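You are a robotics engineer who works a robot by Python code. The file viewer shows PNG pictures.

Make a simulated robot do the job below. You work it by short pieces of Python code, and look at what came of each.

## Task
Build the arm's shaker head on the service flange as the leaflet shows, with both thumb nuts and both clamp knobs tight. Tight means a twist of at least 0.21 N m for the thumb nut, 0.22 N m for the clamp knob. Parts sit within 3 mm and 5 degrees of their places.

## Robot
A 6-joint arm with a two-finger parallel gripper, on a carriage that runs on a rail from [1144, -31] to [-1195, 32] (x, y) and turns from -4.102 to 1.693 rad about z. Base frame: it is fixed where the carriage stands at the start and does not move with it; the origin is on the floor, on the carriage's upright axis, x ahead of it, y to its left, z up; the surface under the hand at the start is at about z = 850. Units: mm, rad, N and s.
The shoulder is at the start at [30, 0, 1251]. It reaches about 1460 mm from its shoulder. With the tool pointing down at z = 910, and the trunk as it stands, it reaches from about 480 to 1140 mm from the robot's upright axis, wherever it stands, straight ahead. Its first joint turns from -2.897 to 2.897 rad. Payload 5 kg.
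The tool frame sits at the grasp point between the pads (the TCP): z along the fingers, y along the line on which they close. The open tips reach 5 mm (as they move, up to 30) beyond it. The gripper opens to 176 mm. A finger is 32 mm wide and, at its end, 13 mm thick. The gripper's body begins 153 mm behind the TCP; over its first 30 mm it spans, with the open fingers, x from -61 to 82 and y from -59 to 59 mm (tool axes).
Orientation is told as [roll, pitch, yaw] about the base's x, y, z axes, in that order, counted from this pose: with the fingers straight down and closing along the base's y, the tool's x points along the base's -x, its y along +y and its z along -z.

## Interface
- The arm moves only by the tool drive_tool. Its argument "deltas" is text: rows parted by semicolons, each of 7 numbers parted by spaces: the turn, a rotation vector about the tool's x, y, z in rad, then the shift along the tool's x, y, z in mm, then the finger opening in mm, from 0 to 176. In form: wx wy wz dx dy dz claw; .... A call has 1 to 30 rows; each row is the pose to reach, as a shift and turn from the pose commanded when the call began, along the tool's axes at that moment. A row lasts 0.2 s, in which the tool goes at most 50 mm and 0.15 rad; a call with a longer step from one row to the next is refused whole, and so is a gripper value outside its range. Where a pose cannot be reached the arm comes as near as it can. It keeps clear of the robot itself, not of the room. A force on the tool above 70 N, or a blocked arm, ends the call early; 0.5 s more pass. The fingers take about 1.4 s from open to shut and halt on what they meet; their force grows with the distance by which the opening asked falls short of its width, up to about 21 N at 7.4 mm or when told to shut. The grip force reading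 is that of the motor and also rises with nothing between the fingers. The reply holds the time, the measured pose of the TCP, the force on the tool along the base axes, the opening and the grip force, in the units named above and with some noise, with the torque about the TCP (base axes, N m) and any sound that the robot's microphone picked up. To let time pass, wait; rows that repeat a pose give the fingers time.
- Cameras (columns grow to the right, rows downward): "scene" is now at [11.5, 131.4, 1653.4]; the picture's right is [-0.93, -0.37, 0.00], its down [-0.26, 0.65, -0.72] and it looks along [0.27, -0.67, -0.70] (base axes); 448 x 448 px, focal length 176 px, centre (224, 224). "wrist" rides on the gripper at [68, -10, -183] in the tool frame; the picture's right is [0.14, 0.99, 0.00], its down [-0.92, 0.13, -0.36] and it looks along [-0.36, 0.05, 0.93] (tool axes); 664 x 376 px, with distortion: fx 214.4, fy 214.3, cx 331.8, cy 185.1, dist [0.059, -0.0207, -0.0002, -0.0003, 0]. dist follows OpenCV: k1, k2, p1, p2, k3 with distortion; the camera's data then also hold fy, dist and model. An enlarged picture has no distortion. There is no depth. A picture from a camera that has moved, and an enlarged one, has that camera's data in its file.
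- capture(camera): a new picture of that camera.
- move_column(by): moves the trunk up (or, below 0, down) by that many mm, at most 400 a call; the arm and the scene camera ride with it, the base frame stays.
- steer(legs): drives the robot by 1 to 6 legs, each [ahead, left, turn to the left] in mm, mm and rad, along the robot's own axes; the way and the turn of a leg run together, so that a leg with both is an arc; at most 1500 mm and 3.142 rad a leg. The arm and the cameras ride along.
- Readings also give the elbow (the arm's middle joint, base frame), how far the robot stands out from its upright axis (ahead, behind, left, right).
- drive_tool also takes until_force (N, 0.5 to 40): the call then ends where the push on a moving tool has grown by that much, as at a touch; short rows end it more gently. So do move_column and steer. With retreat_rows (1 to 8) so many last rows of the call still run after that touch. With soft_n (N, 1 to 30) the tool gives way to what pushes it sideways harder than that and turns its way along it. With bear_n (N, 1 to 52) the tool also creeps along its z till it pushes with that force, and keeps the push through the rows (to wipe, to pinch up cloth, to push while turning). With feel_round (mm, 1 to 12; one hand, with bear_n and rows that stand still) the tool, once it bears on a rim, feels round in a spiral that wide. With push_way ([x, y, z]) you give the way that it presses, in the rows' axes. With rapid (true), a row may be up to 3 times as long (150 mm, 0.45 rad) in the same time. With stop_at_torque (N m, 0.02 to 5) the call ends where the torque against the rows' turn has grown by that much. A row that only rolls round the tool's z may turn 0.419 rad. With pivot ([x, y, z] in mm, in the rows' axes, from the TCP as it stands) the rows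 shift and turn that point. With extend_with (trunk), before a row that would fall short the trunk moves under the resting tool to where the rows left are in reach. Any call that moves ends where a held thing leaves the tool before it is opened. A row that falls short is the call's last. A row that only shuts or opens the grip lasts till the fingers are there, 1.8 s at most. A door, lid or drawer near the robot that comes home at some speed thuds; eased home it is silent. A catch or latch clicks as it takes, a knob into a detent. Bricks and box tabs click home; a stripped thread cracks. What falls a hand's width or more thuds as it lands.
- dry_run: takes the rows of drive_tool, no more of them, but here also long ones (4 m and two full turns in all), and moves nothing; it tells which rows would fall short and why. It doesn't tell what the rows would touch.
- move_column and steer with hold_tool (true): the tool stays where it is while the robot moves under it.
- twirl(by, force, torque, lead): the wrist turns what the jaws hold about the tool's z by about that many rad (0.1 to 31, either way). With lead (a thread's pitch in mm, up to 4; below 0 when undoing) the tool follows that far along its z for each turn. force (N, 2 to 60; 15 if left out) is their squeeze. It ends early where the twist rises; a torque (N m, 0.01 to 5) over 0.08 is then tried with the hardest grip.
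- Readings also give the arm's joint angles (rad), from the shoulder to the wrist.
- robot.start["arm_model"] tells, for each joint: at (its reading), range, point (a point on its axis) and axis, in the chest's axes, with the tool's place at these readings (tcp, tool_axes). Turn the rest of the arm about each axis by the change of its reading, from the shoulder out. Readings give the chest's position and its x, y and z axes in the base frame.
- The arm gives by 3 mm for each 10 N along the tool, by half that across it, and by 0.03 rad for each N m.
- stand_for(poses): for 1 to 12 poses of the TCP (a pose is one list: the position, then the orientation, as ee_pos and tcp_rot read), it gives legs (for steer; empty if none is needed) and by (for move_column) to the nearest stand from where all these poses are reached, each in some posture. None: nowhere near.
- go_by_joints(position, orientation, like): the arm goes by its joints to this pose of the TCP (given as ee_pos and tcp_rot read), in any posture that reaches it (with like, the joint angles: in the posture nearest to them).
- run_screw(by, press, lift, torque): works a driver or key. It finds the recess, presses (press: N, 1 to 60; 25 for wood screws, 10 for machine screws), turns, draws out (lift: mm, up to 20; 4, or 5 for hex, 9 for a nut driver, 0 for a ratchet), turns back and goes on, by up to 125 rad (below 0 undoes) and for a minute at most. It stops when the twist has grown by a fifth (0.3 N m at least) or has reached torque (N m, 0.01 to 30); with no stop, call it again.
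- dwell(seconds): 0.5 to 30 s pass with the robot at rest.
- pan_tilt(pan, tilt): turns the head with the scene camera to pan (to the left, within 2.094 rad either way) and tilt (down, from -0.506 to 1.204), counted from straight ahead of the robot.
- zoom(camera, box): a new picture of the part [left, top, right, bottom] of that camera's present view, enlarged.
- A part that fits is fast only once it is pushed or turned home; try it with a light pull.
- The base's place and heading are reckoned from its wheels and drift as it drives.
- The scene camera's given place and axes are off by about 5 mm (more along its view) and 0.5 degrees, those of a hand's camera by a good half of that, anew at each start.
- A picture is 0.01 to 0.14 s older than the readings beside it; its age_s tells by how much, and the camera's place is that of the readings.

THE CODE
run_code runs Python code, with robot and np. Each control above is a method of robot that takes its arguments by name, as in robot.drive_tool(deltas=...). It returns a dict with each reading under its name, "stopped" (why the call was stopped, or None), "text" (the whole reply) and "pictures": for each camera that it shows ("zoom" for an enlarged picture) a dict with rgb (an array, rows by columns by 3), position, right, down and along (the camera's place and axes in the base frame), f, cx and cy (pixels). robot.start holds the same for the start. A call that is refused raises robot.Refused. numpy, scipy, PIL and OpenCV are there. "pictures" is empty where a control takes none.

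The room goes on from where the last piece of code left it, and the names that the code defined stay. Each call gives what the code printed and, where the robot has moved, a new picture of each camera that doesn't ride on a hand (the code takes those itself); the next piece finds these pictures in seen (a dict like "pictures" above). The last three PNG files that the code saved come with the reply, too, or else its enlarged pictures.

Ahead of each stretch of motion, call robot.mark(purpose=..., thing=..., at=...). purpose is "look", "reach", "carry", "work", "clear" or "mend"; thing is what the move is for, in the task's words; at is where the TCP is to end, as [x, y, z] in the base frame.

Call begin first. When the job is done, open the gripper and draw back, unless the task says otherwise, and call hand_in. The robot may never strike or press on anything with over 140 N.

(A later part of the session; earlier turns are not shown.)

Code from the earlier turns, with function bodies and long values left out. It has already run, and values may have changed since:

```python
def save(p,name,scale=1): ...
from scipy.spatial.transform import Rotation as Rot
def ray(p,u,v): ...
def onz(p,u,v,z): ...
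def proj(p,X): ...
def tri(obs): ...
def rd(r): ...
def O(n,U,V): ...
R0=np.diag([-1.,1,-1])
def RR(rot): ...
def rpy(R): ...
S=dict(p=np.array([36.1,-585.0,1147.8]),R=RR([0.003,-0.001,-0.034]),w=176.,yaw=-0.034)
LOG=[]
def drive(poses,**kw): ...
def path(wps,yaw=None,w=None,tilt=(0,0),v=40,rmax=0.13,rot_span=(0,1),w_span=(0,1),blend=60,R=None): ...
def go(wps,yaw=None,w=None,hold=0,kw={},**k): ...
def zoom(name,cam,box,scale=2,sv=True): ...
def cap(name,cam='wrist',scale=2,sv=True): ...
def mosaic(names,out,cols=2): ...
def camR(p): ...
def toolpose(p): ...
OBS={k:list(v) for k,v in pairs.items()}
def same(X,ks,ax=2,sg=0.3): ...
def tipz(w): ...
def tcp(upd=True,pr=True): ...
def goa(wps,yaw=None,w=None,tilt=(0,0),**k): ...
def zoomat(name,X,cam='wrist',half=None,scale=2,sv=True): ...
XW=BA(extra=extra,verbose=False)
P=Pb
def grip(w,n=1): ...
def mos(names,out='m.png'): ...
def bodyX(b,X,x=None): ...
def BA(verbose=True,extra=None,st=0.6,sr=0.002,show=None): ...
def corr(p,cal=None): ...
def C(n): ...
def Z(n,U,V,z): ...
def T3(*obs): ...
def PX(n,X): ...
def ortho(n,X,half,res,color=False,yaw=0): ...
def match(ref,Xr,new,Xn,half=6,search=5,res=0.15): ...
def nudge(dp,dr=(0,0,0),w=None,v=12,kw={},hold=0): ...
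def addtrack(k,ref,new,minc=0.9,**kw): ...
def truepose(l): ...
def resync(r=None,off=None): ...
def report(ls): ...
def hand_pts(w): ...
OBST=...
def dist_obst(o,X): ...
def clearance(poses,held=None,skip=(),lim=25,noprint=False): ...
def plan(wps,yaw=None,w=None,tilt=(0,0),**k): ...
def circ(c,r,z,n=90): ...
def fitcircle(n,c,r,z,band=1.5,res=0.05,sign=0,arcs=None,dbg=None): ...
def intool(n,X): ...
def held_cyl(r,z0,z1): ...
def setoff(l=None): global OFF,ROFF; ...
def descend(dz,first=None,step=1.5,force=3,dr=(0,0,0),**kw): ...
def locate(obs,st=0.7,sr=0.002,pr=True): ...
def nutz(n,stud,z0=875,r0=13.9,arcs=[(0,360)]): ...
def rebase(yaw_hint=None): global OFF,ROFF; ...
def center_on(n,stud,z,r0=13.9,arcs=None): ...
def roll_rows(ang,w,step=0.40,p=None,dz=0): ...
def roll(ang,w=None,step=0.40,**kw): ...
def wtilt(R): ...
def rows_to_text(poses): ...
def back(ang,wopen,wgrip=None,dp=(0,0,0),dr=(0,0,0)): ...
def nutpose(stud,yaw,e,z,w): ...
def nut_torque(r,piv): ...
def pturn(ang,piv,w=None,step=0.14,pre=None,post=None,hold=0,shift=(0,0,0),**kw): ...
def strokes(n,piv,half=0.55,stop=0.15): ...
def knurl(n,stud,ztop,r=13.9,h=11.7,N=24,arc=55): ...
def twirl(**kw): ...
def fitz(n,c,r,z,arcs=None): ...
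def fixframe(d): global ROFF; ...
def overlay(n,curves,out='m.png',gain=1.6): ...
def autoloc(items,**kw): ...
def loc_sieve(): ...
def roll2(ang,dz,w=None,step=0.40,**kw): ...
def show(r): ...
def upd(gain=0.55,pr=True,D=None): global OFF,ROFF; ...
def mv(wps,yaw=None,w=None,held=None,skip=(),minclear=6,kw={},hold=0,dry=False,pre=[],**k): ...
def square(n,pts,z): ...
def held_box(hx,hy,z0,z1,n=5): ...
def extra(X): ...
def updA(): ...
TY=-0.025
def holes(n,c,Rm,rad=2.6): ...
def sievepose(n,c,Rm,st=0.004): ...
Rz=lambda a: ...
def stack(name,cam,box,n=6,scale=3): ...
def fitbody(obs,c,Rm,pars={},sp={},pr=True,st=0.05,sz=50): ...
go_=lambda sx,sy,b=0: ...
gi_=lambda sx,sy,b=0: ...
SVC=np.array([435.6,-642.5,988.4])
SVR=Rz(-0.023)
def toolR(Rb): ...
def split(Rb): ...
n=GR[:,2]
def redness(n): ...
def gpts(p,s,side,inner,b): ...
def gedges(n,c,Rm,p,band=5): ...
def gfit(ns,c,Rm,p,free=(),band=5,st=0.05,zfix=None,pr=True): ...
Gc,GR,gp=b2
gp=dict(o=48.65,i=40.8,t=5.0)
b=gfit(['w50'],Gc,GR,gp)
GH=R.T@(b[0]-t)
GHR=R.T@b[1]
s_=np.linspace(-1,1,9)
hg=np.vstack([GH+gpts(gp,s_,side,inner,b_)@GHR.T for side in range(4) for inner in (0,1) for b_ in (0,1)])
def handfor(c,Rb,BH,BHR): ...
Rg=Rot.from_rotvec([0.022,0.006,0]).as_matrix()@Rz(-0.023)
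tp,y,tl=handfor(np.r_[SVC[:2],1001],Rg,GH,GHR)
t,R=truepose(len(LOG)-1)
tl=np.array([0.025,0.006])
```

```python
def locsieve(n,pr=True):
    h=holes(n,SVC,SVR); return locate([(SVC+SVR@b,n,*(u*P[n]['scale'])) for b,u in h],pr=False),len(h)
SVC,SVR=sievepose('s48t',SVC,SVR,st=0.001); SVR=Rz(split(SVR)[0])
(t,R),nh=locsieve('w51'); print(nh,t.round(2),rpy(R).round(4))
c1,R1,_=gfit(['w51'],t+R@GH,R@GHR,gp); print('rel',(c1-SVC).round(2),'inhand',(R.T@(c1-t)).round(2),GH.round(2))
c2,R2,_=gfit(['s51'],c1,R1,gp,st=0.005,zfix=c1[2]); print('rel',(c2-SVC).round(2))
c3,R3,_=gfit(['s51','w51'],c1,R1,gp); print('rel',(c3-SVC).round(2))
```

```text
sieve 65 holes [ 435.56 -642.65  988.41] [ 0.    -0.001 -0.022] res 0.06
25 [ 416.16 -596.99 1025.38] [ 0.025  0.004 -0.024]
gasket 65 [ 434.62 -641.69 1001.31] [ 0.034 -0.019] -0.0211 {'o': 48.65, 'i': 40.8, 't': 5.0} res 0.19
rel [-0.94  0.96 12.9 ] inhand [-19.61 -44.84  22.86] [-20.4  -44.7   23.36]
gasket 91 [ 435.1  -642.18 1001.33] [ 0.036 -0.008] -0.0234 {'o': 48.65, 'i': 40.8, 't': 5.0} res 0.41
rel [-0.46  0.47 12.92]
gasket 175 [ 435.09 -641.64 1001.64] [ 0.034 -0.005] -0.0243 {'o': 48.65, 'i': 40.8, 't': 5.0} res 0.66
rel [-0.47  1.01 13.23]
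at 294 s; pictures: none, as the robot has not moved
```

```python
r=descend(10.5,first=[0.65,-0.8,-2.5],step=1.2,force=3,dr=(0,0.004,0))
zoomat('w52',[436,-642.3,990],'wrist',130)
zoom('s52','scene',[206,204,246,244],3)
sc,sR=sievepose('s52',SVC,SVR,st=0.003)
(t,R),nh=locsieve('w52'); print(nh,t.round(2),rpy(R).round(4))
c1,R1,_=gfit(['w52'],t+R@GH,R@GHR,gp); print('rel',(c1-SVC).round(2),'inhand',(R.T@(c1-t)).round(2),GH.round(2))
c2,R2,_=gfit(['s52'],c1,R1,gp,st=0.005,zfix=c1[2]); print('rel',(c2-SVC).round(2))
```

```text
t 296.1 stopped in row 8: the force on the tool changed by as much a ee [415.1, -598.2, 1017.7] F [-1.1, 0.5, 0.5] T [0.01, 0.02, -0.01] w 7.8 21.1 
  est [ 416.71 -597.75 1016.99] tilt [0.026 0.005] yaw -0.0234 meas off [-1.12  0.38  0.82]
sieve 32 holes [ 435.43 -641.92  989.05] [ 0.001 -0.001 -0.022] res 0.06
32 [ 416.56 -597.9  1017.6 ] [ 0.025  0.005 -0.023]
gasket 64 [ 435.64 -642.52  992.95] [ 0.021 -0.006] -0.0235 {'o': 48.65, 'i': 40.8, 't': 5.0} res 0.1
rel [0.08 0.12 4.55] inhand [-20.24 -44.78  23.42] [-20.4  -44.7   23.36]
gasket 83 [ 435.3  -642.53  992.98] [ 0.03 -0.01] -0.0207 {'o': 48.65, 'i': 40.8, 't': 5.0} res 0.7
rel [-0.26  0.12  4.57]
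at 296 s; pictures: scene, w52.png, s52.png
```

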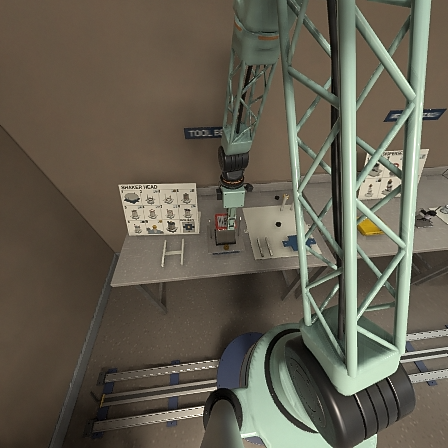

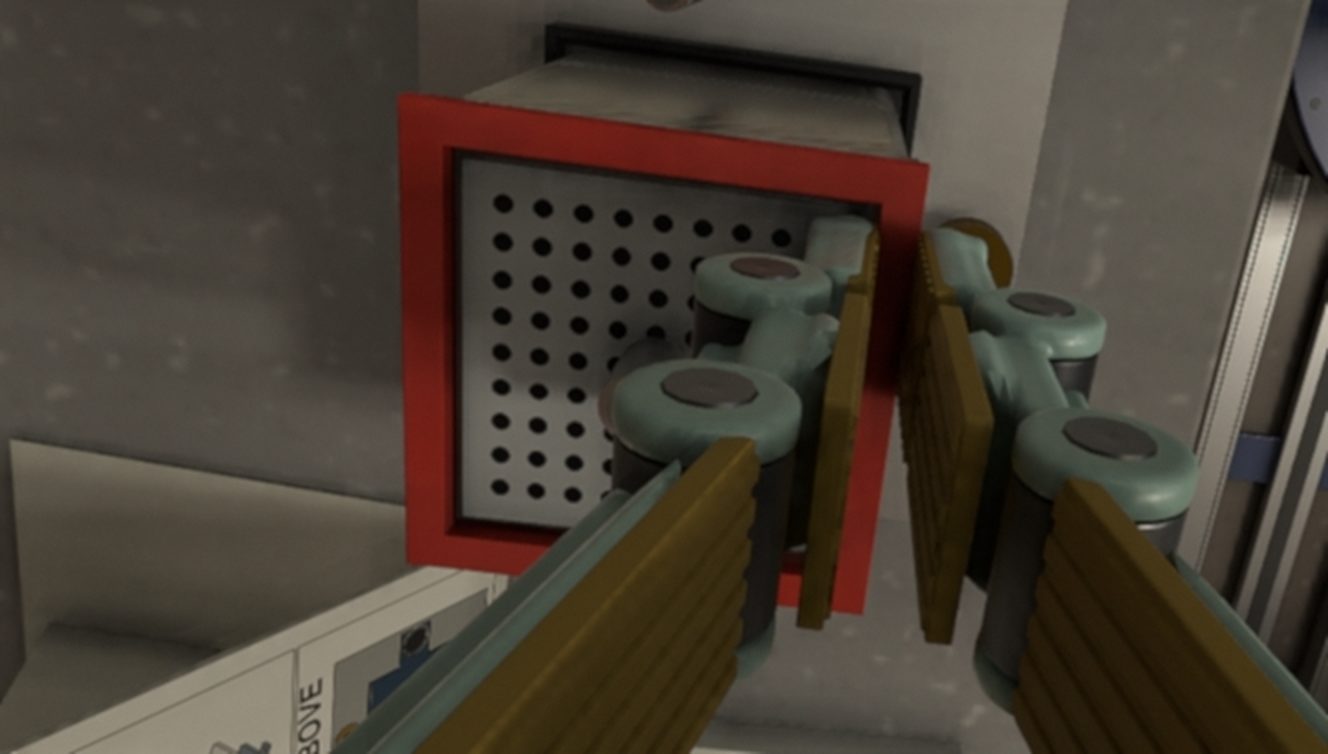

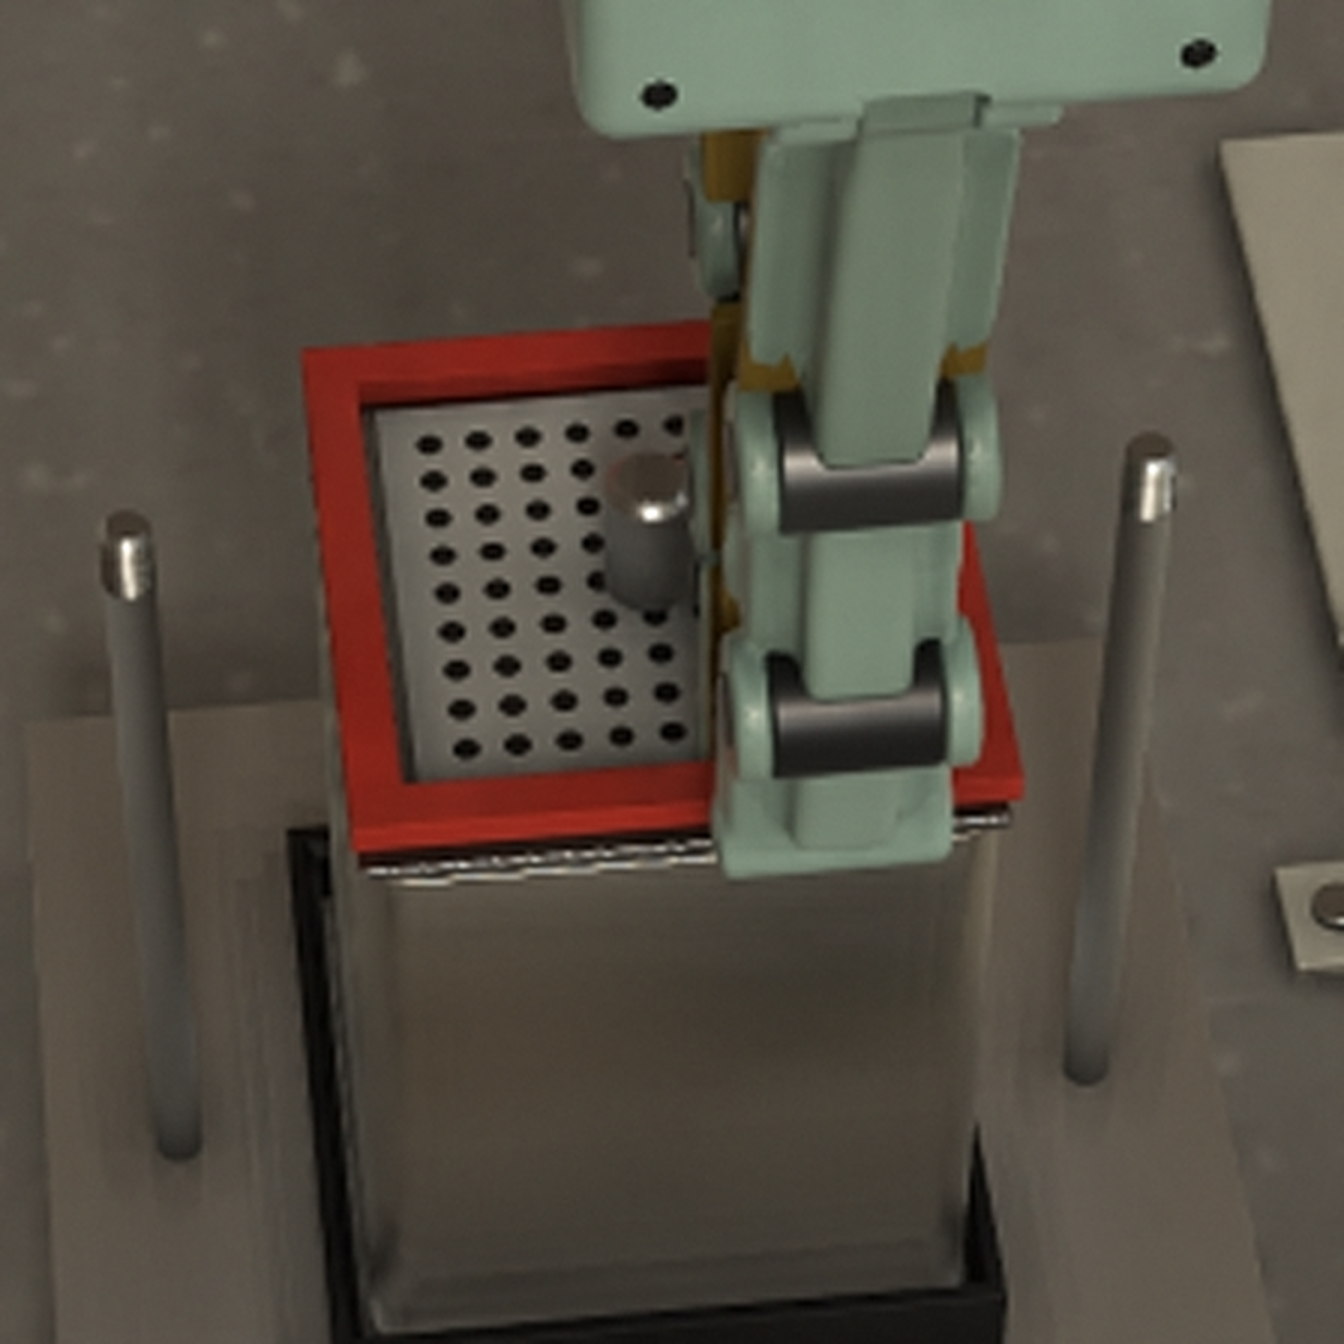

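```python
robot.mark(purpose='clear',thing='gasket',at=[416.5,-597.9,1050])
p0=S['p'].copy()
drive([(p0+[0,0,0.5],S['R'],13.0),(p0+[0,0,1.0],S['R'],15.0),(p0+[0,0,8],S['R'],17.0),(p0+[0,0,22],S['R'],20.0),(p0+[0,0,33],S['R'],24.0)]); upd()
zoomat('w53',[436,-642.3,988],'wrist',130)
zoom('s53','scene',[206,204,246,244],3)
(t,R),nh=locsieve('w53'); print(nh,t.round(2),rpy(R).round(4))
c1,R1,_=gfit(['w53'],SVC+[0,0,0.5],SVR,gp); print('rel',(c1-SVC).round(2))
c3,R3,_=gfit(['s53','w53'],c1,R1,gp); print('rel',(c3-SVC).round(2))
```

```text
t 297.9  ee [415.7, -597.5, 1050.9] F [-0.2, 1.7, 0.3] T [0.05, -0.02, 0.01] w 23.7 0.0 
  est [ 416.02 -597.81 1050.17] tilt [0.025 0.007] yaw -0.0229 meas off [-2.11  0.33  0.57]
23 [ 415.86 -597.77 1050.34] [ 0.025  0.007 -0.023]
gasket 99 [ 435.37 -642.39  987.64] [ 0.014 -0.016] -0.0185 {'o': 48.65, 'i': 40.8, 't': 5.0} res 0.66
rel [-0.19  0.26 -0.77]
gasket 167 [ 435.28 -642.11  988.25] [-0.006 -0.01 ] -0.0213 {'o': 48.65, 'i': 40.8, 't': 5.0} res 0.49
rel [-0.28  0.54 -0.16]
at 298 s; pictures: scene, w53.png, s53.png
```

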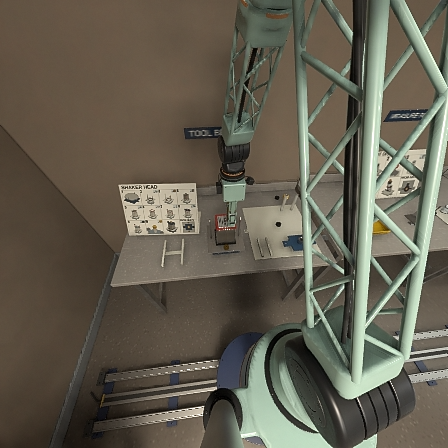

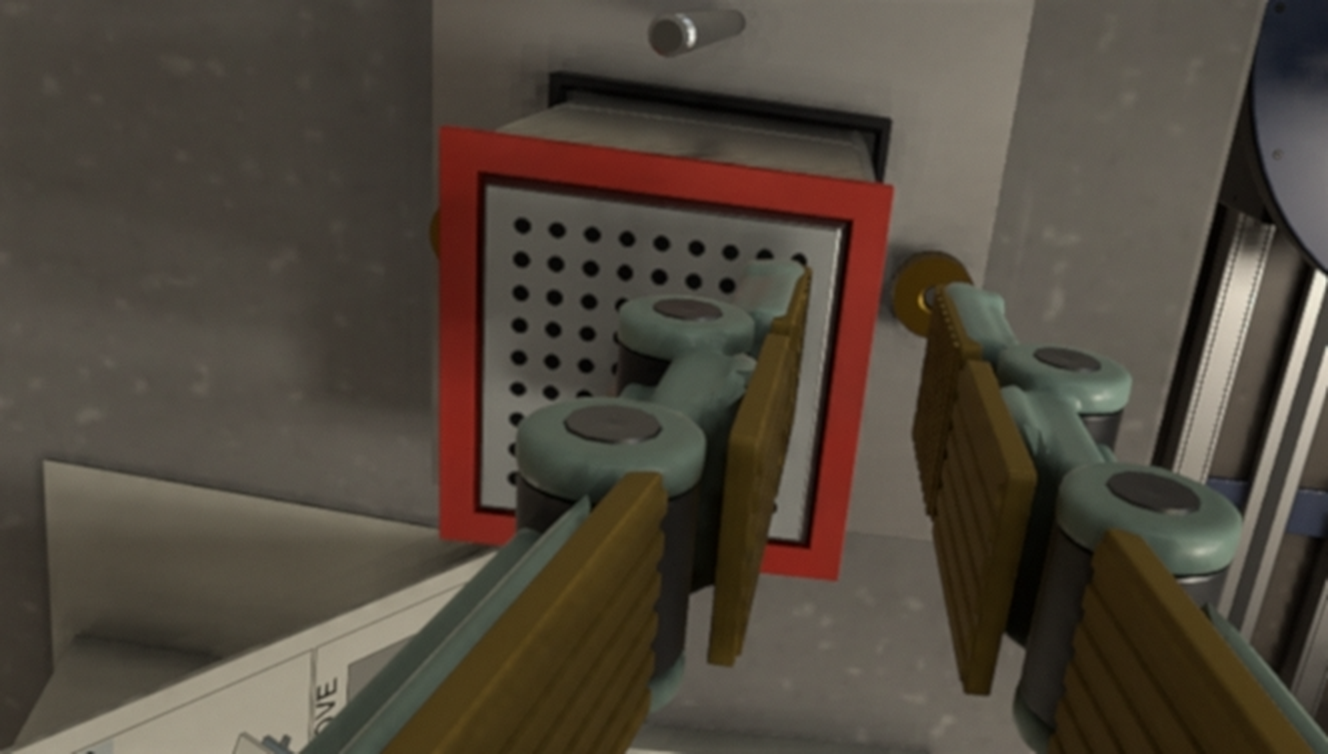

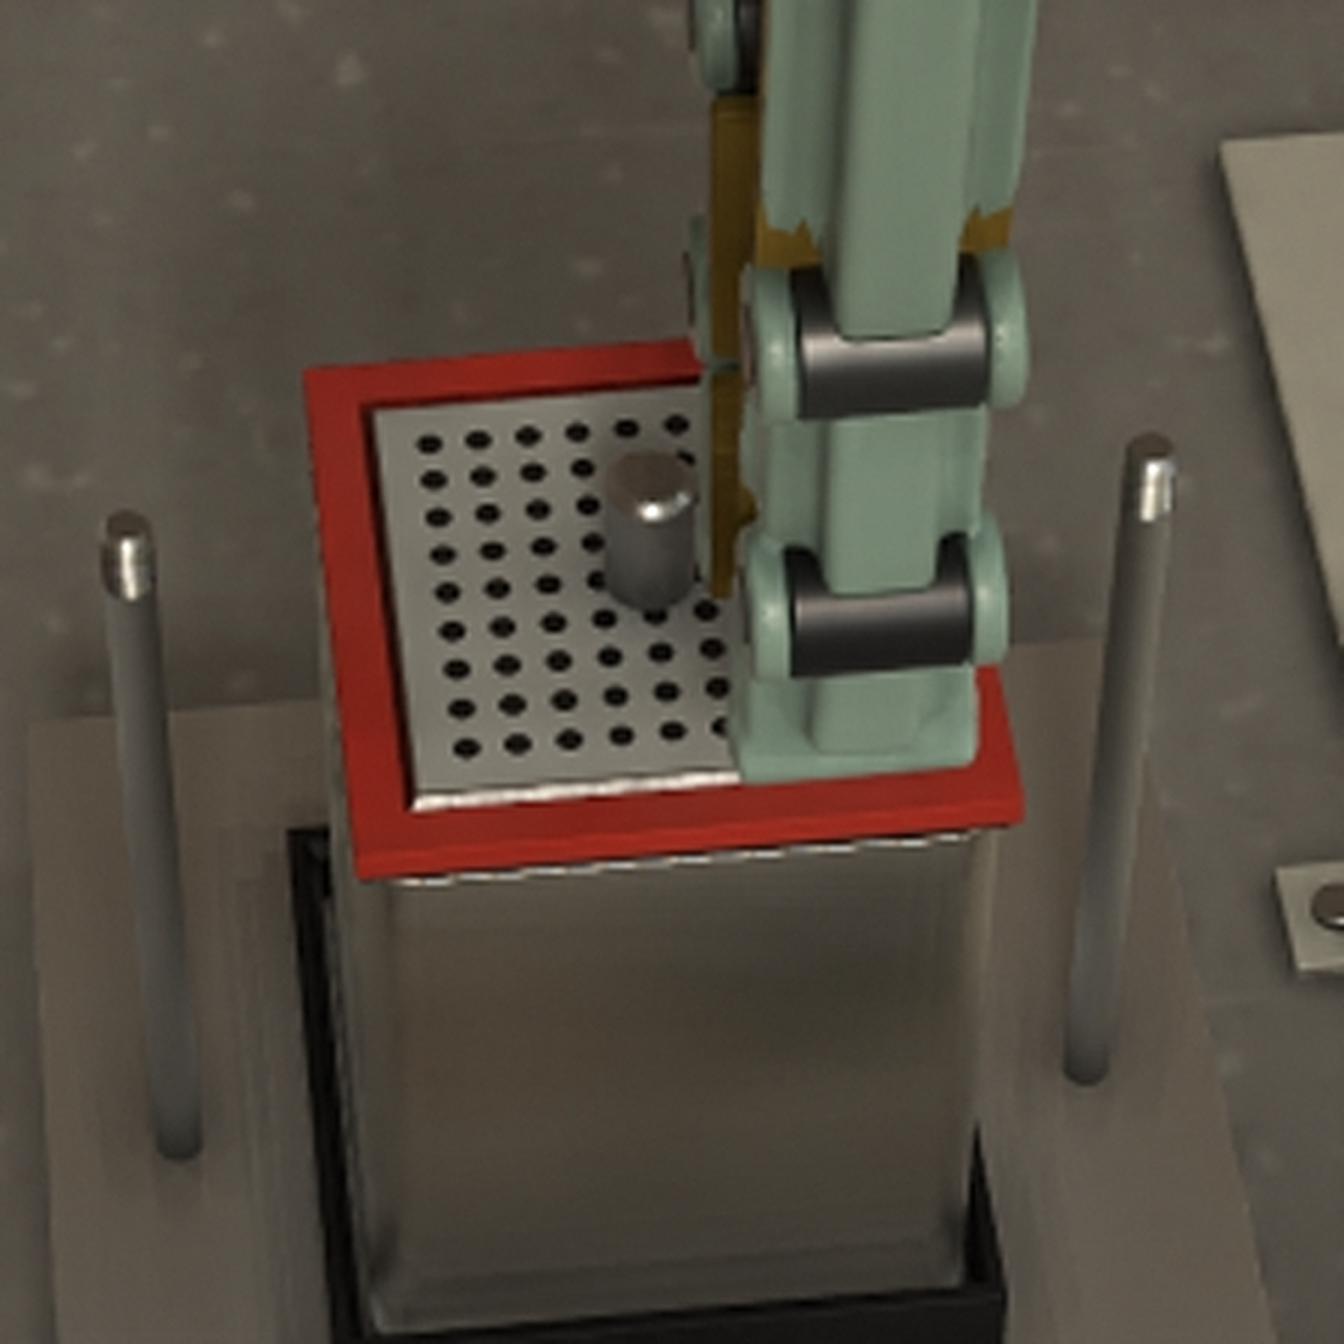

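```python
OBST['sieve']=('b',435.4,-642.3,49,49,TY,988.6)
zoomat('s53s',[-13,-850,870],'scene',24,3)
print(PX('s53s',XW['spA']),PX('s53s',XW['spB']),PX('s53s',[22.1,-851.3,803.3]),PX('s53s',[-48.2,-849.3,803.3]))
zoomat('s53k',[-20,-975,815],'scene',16,3)
```

```text
[[600.8 457.6]] [[906.4 436.5]] [[452.3 879.2]] [[732.6 858.4]]
at 298 s; pictures: s53s.png, s53k.png
```

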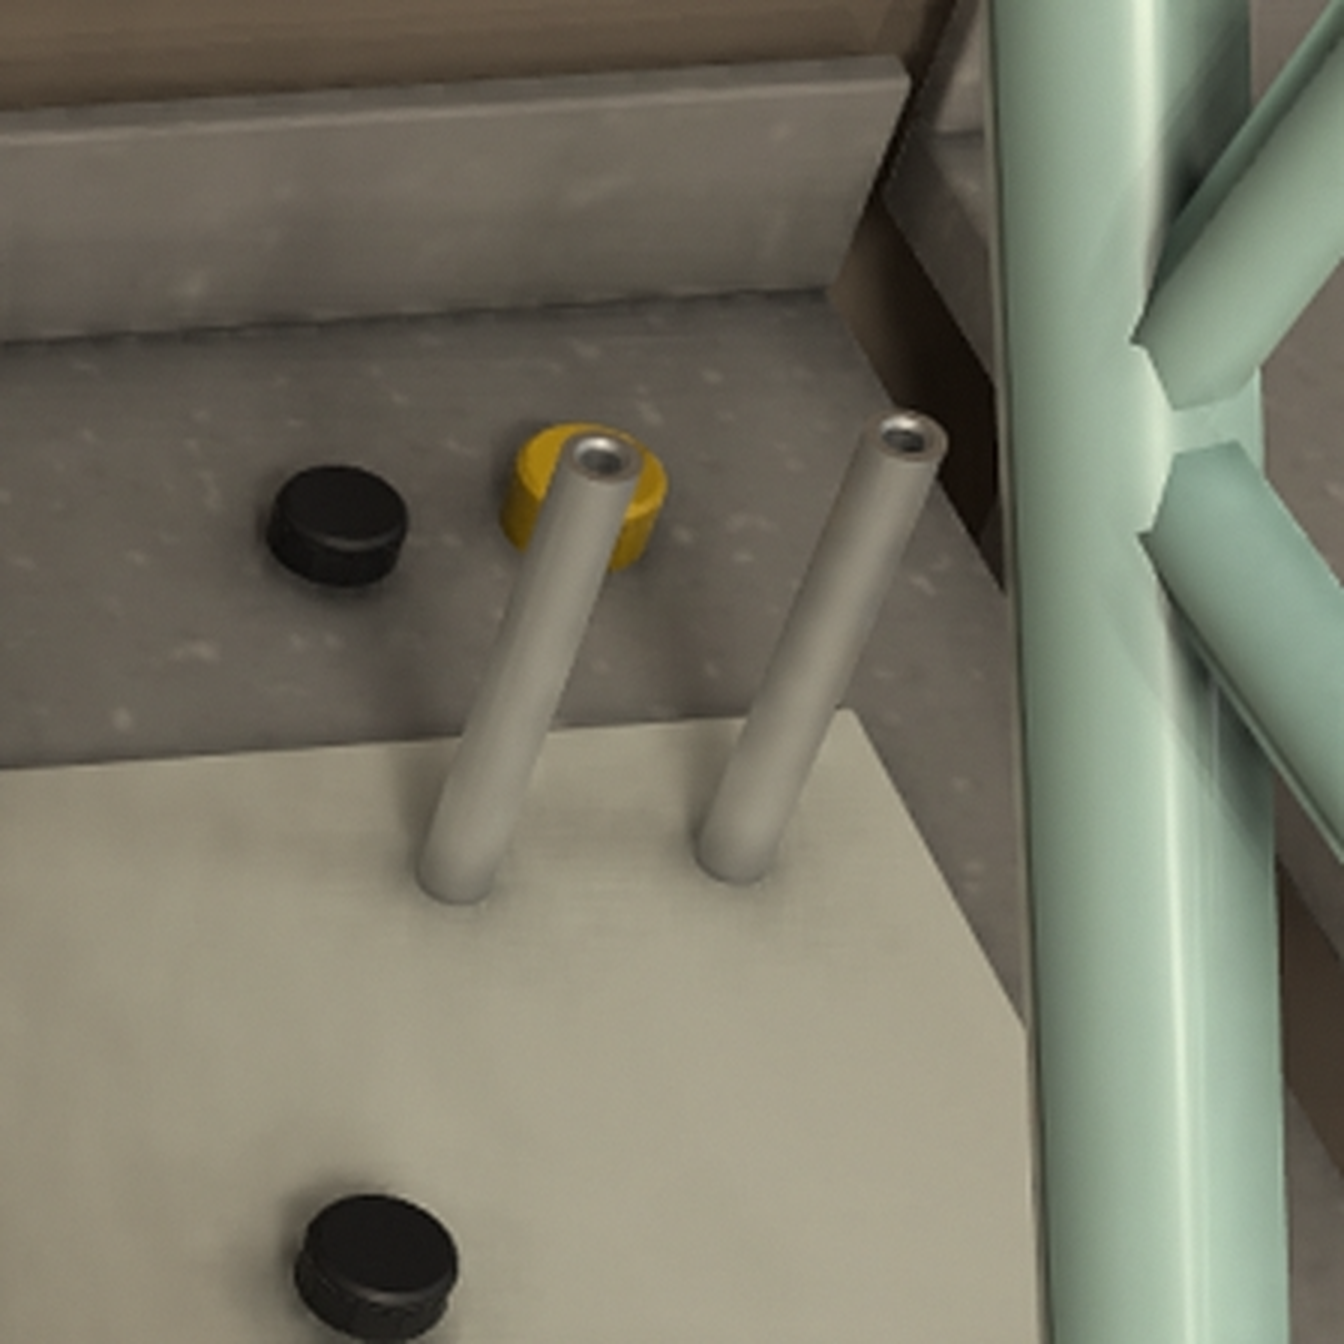

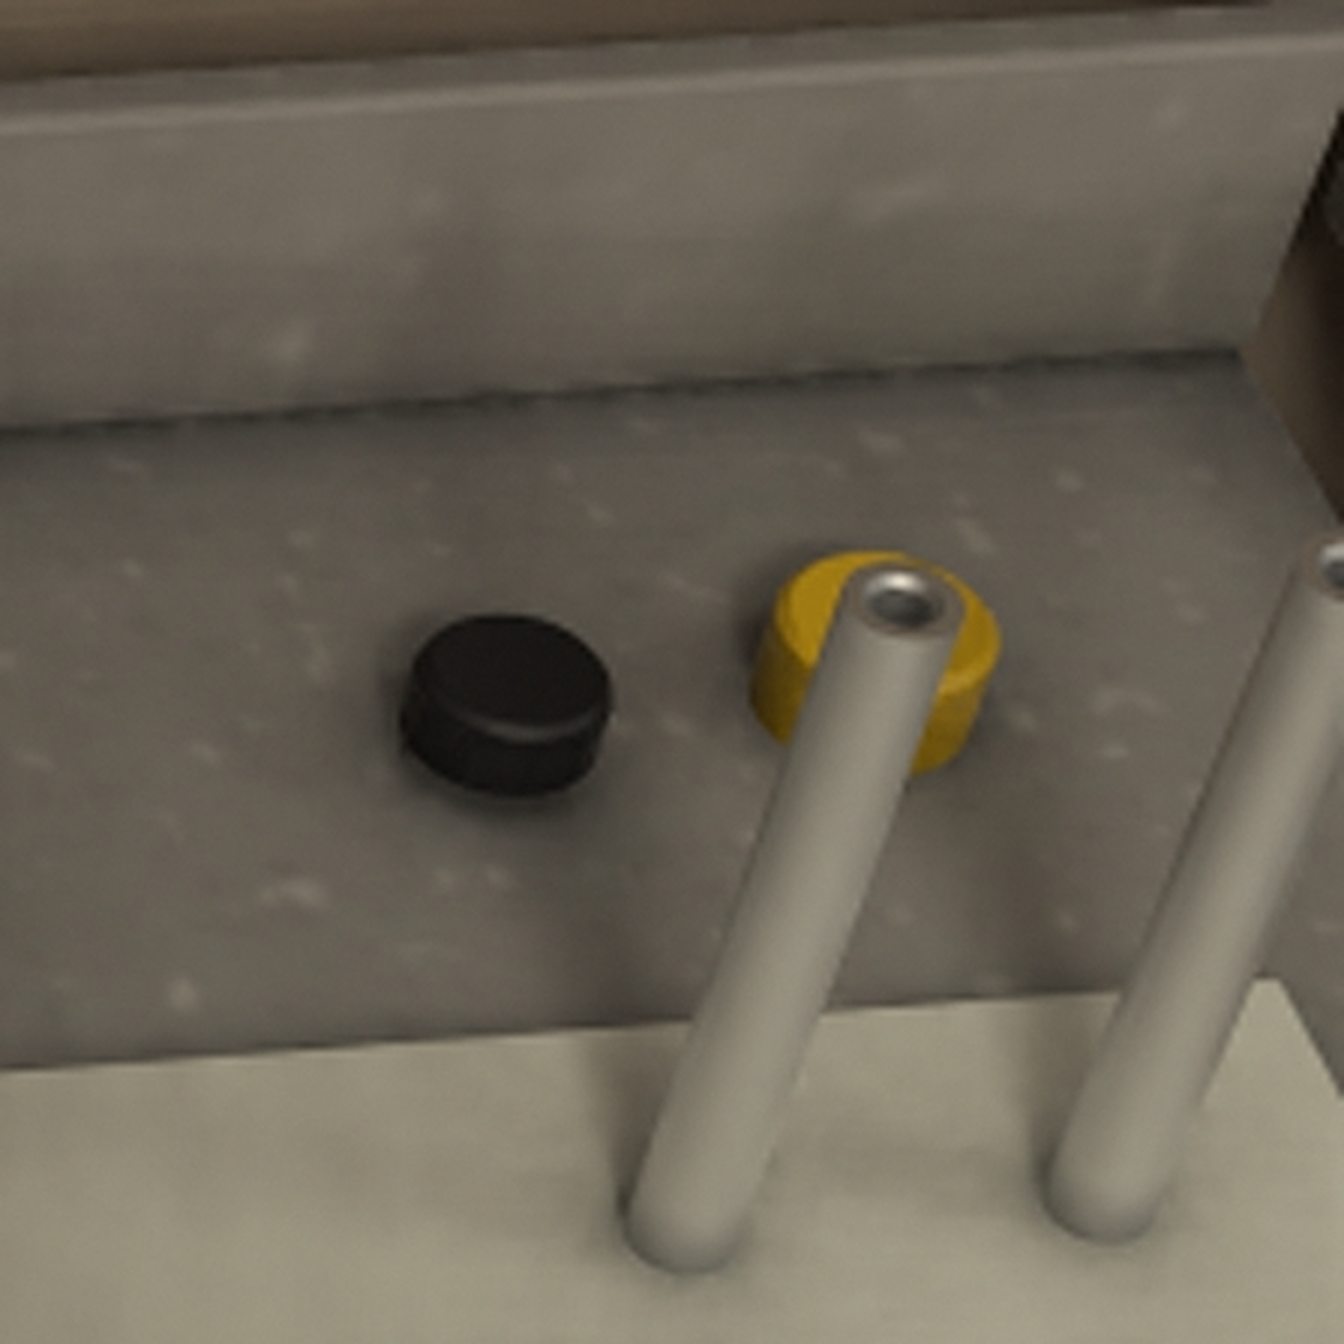

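```python
OBST['spA']=('c',22.1,-851.3,9,936); OBST['spB']=('c',-48.2,-849.3,9,936)
robot.mark(purpose='reach',thing='spacer',at=[22.1,-851.3,938])
r=mv([[390,-610,1064],[200,-740,1055],[22.1,-851.3,1020],[22.1,-851.3,980]],yaw=-0.025,w=40,v=45,blend=50)
zoomat('w54',[0,-851,936],'wrist',110)
zoomat('w54z',XW['spA'],'wrist',55)
cap('w54f')
```

```text
rows 15 clear {'rodR': (21.4, 2), 'spA': (17.7, 14), 'svk': (16.8, 0)}
t 301.8  ee [24.1, -852.9, 981.5] F [-0.1, -0.2, -0.2] T [-0.02, 0.02, -0.01] w 39.9 0.1 
  est [  24.12 -852.86  980.34] tilt [ 0.004 -0.003] yaw -0.0227 meas off [ 0.55 -1.53  1.48]
at 302 s; pictures: scene, w54.png, w54z.png, w54f.png
```

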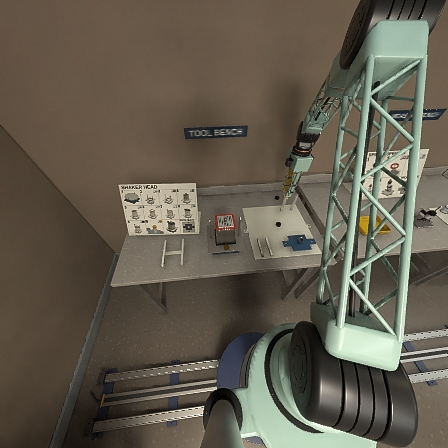

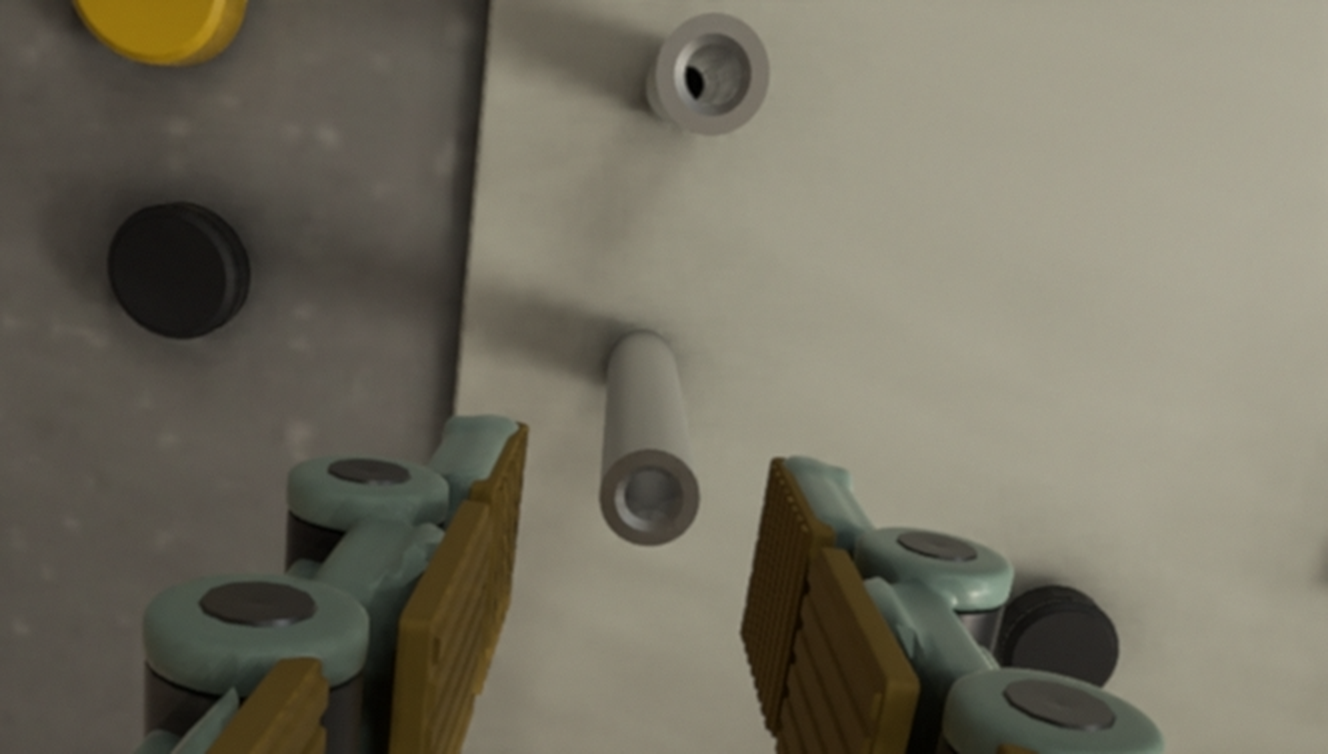

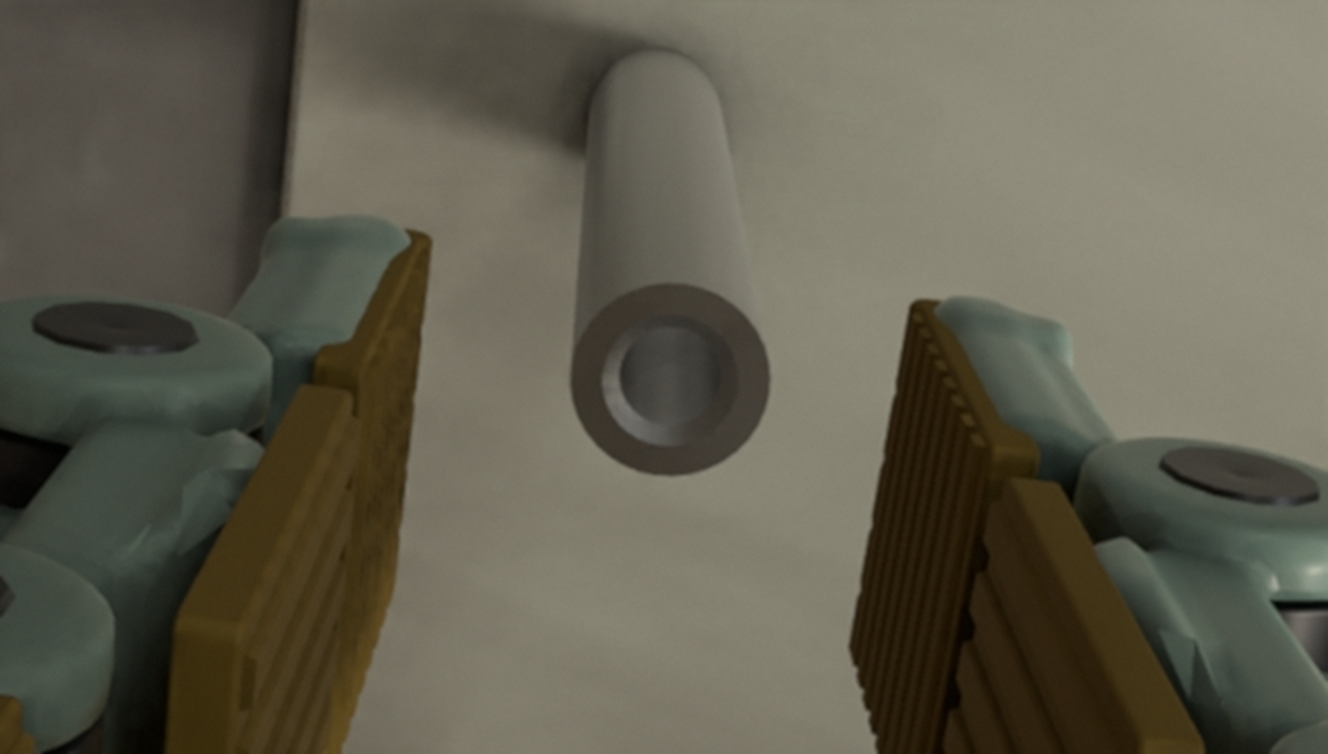

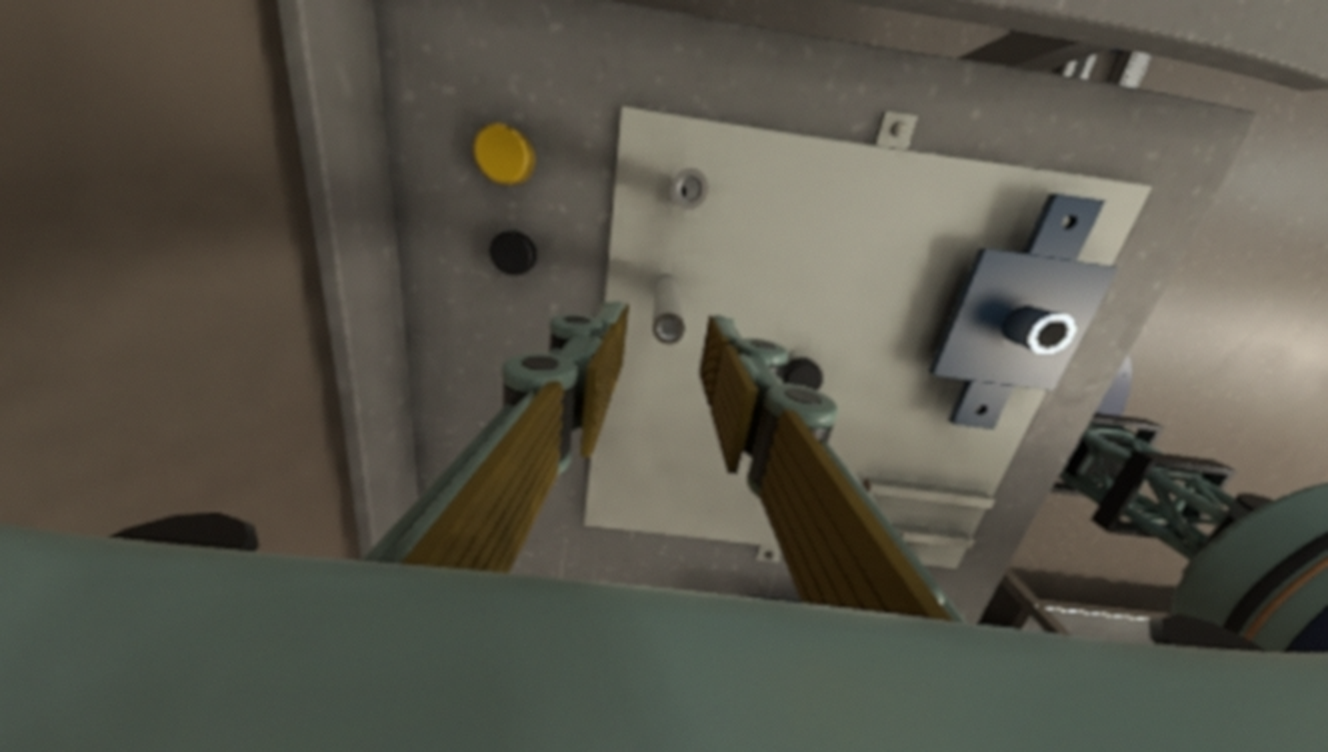

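```python
zoomat('w54a',XW['screwR'],'wrist',sv=False)
print([ (k,[o[0] for o in OBS[k]]) for k in ('screwR','screwL','board2','lidh1','lidh2','spA','spB')])
print(T3(('w54z',671,379),('s53s',600,457)),T3(('w54',712,74),('s53s',906,436)))
fa=fitcircle('w54z',XW['spA'],9,936,band=2); print(fa, fitcircle('w54z',fa[0],6.2,936,band=0.6))
fb=fitcircle('w54',XW['spB'],9,936,band=2); print(fb)
zoomat('w54k',[-22,-975,815],'wrist',70)
zoomat('w54l',[20,-571,835],'wrist',120)
zoom('s54t','scene',[206,204,246,244],3)
```

```text
[('screwR', ['s1d', 'w1a']), ('screwL', ['s1d', 'w1b', 'w2d', 'w1L', 's1c', 'w5d', 'w6d', 'w8d', 'w7d', 'w9f', 'w11e', 'w37d']), ('board2', ['s1d', 'w1b', 'w2e', 'w5e', 'w6e', 'w8e', 'w7e', 'w9g', 'w37e']), ('lidh1', ['s1d', 'w1b', 'w26c', 'w35d']), ('lidh2', ['s1d', 'w1b', 'w9e', 'w35d']), ('spA', ['s1d', 'w1a', 'w35b']), ('spB', ['s1d', 'w1a'])]
(array([  22.216, -850.909,  936.216]), [0.32, 0.32]) (array([ -47.975, -849.067,  936.316]), [0.06, 0.06])
(array([  22.218, -850.75 ,  936.   ]), 8.97, 0.044, 119) (array([  22.231, -850.739,  936.   ]), 6.1, 0.052, 114)
(array([ -47.907, -848.85 ,  936.   ]), 8.99, 0.063, 116)
at 302 s; pictures: w54k.png, w54l.png, s54t.png
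```

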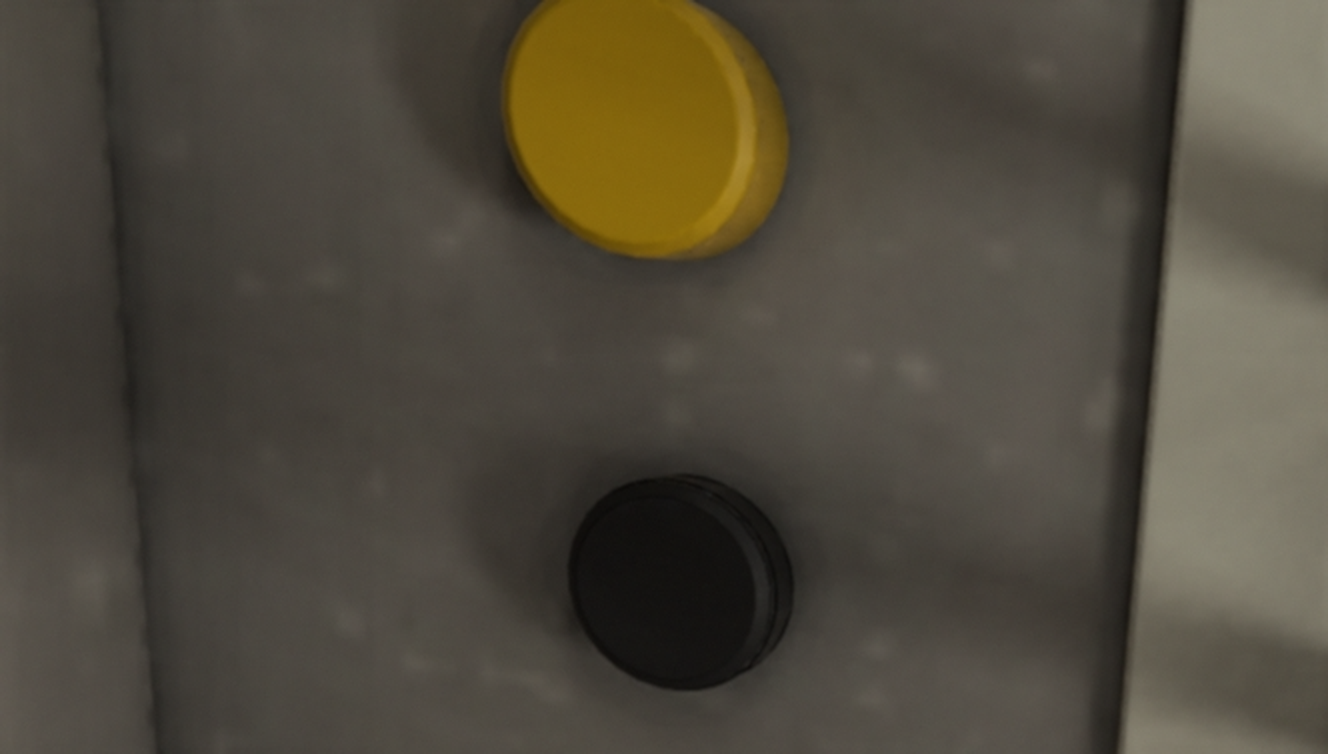

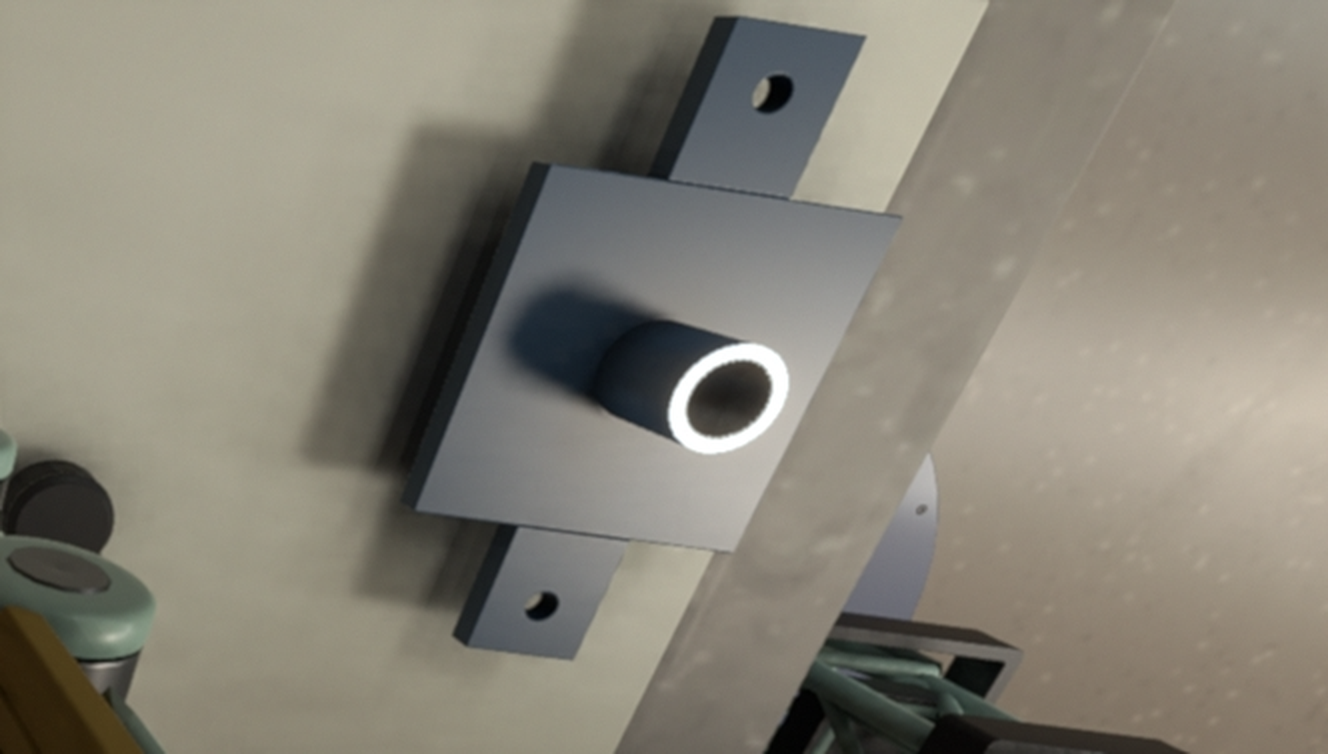

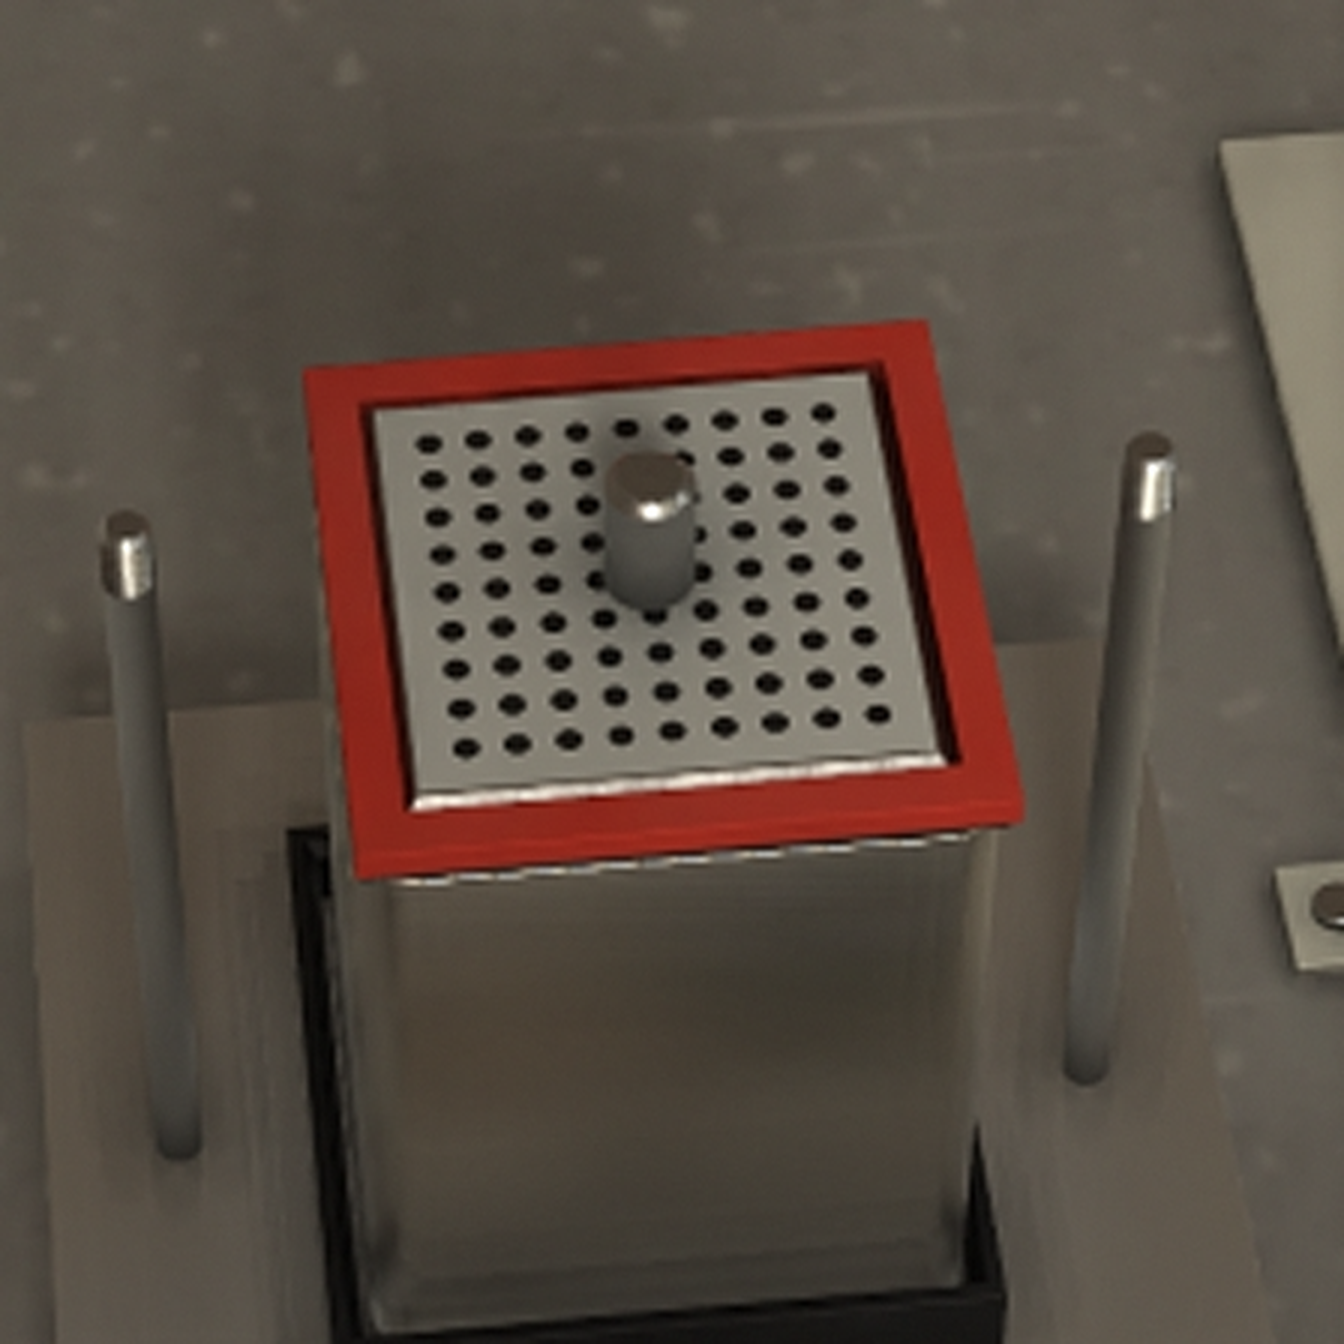

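```python
XW['spA']=np.array([22.2,-850.8,936.2]); XW['spB']=np.array([-47.95,-848.9,936.2])
r=mv([[22.2,-850.8,965],[22.2,-850.8,938]],w=32,skip=('spA',),v=20,hold=1)
zoomat('w55',XW['spA'],'wrist',55,sv=False)
f=fitcircle('w55',XW['spA'],9,936.2,band=2); print(f,intool('w55',f[0]))
e=intool('w55',f[0])
if abs(e[1])<1.2 and abs(e[0])<2:
    grip(6); upd()
zoomat('w56',[22.2,-850.8,900],'wrist',55)
f=fitcircle('w56',XW['spA'],9,936.2,band=2); print(f,intool('w56',f[0]))
zoomat('s56',[22,-850,890],'scene',24,3)
```

```text
rows 5 clear {}
t 302.9  ee [21.0, -851.8, 938.1] F [0.3, 0.2, 0.0] T [0.04, -0.01, 0.0] w 31.8 0.2 
  est [  21.58 -850.97  937.86] tilt [-0.     0.003] yaw -0.0228 meas off [-0.88 -1.55  1.18]
(array([  22.194, -851.398,  936.2  ]), 8.94, 0.029, 118) [-0.632 -0.418  1.659]
t 303.7  ee [21.1, -851.6, 938.4] F [-0.3, -0.1, 0.3] T [0.03, 0.0, 0.03] w 17.9 20.8 mean force: [0.1, 0.3, 0.06]
  est [  21.37 -850.92  937.94] tilt [-0.     0.004] yaw -0.0228 meas off [-0.8  -1.34  1.42]
(array([  21.976, -850.904,  936.2  ]), 8.97, 0.033, 117) [-0.61   0.032  1.737]
at 304 s; pictures: scene, w56.png, s56.png
```

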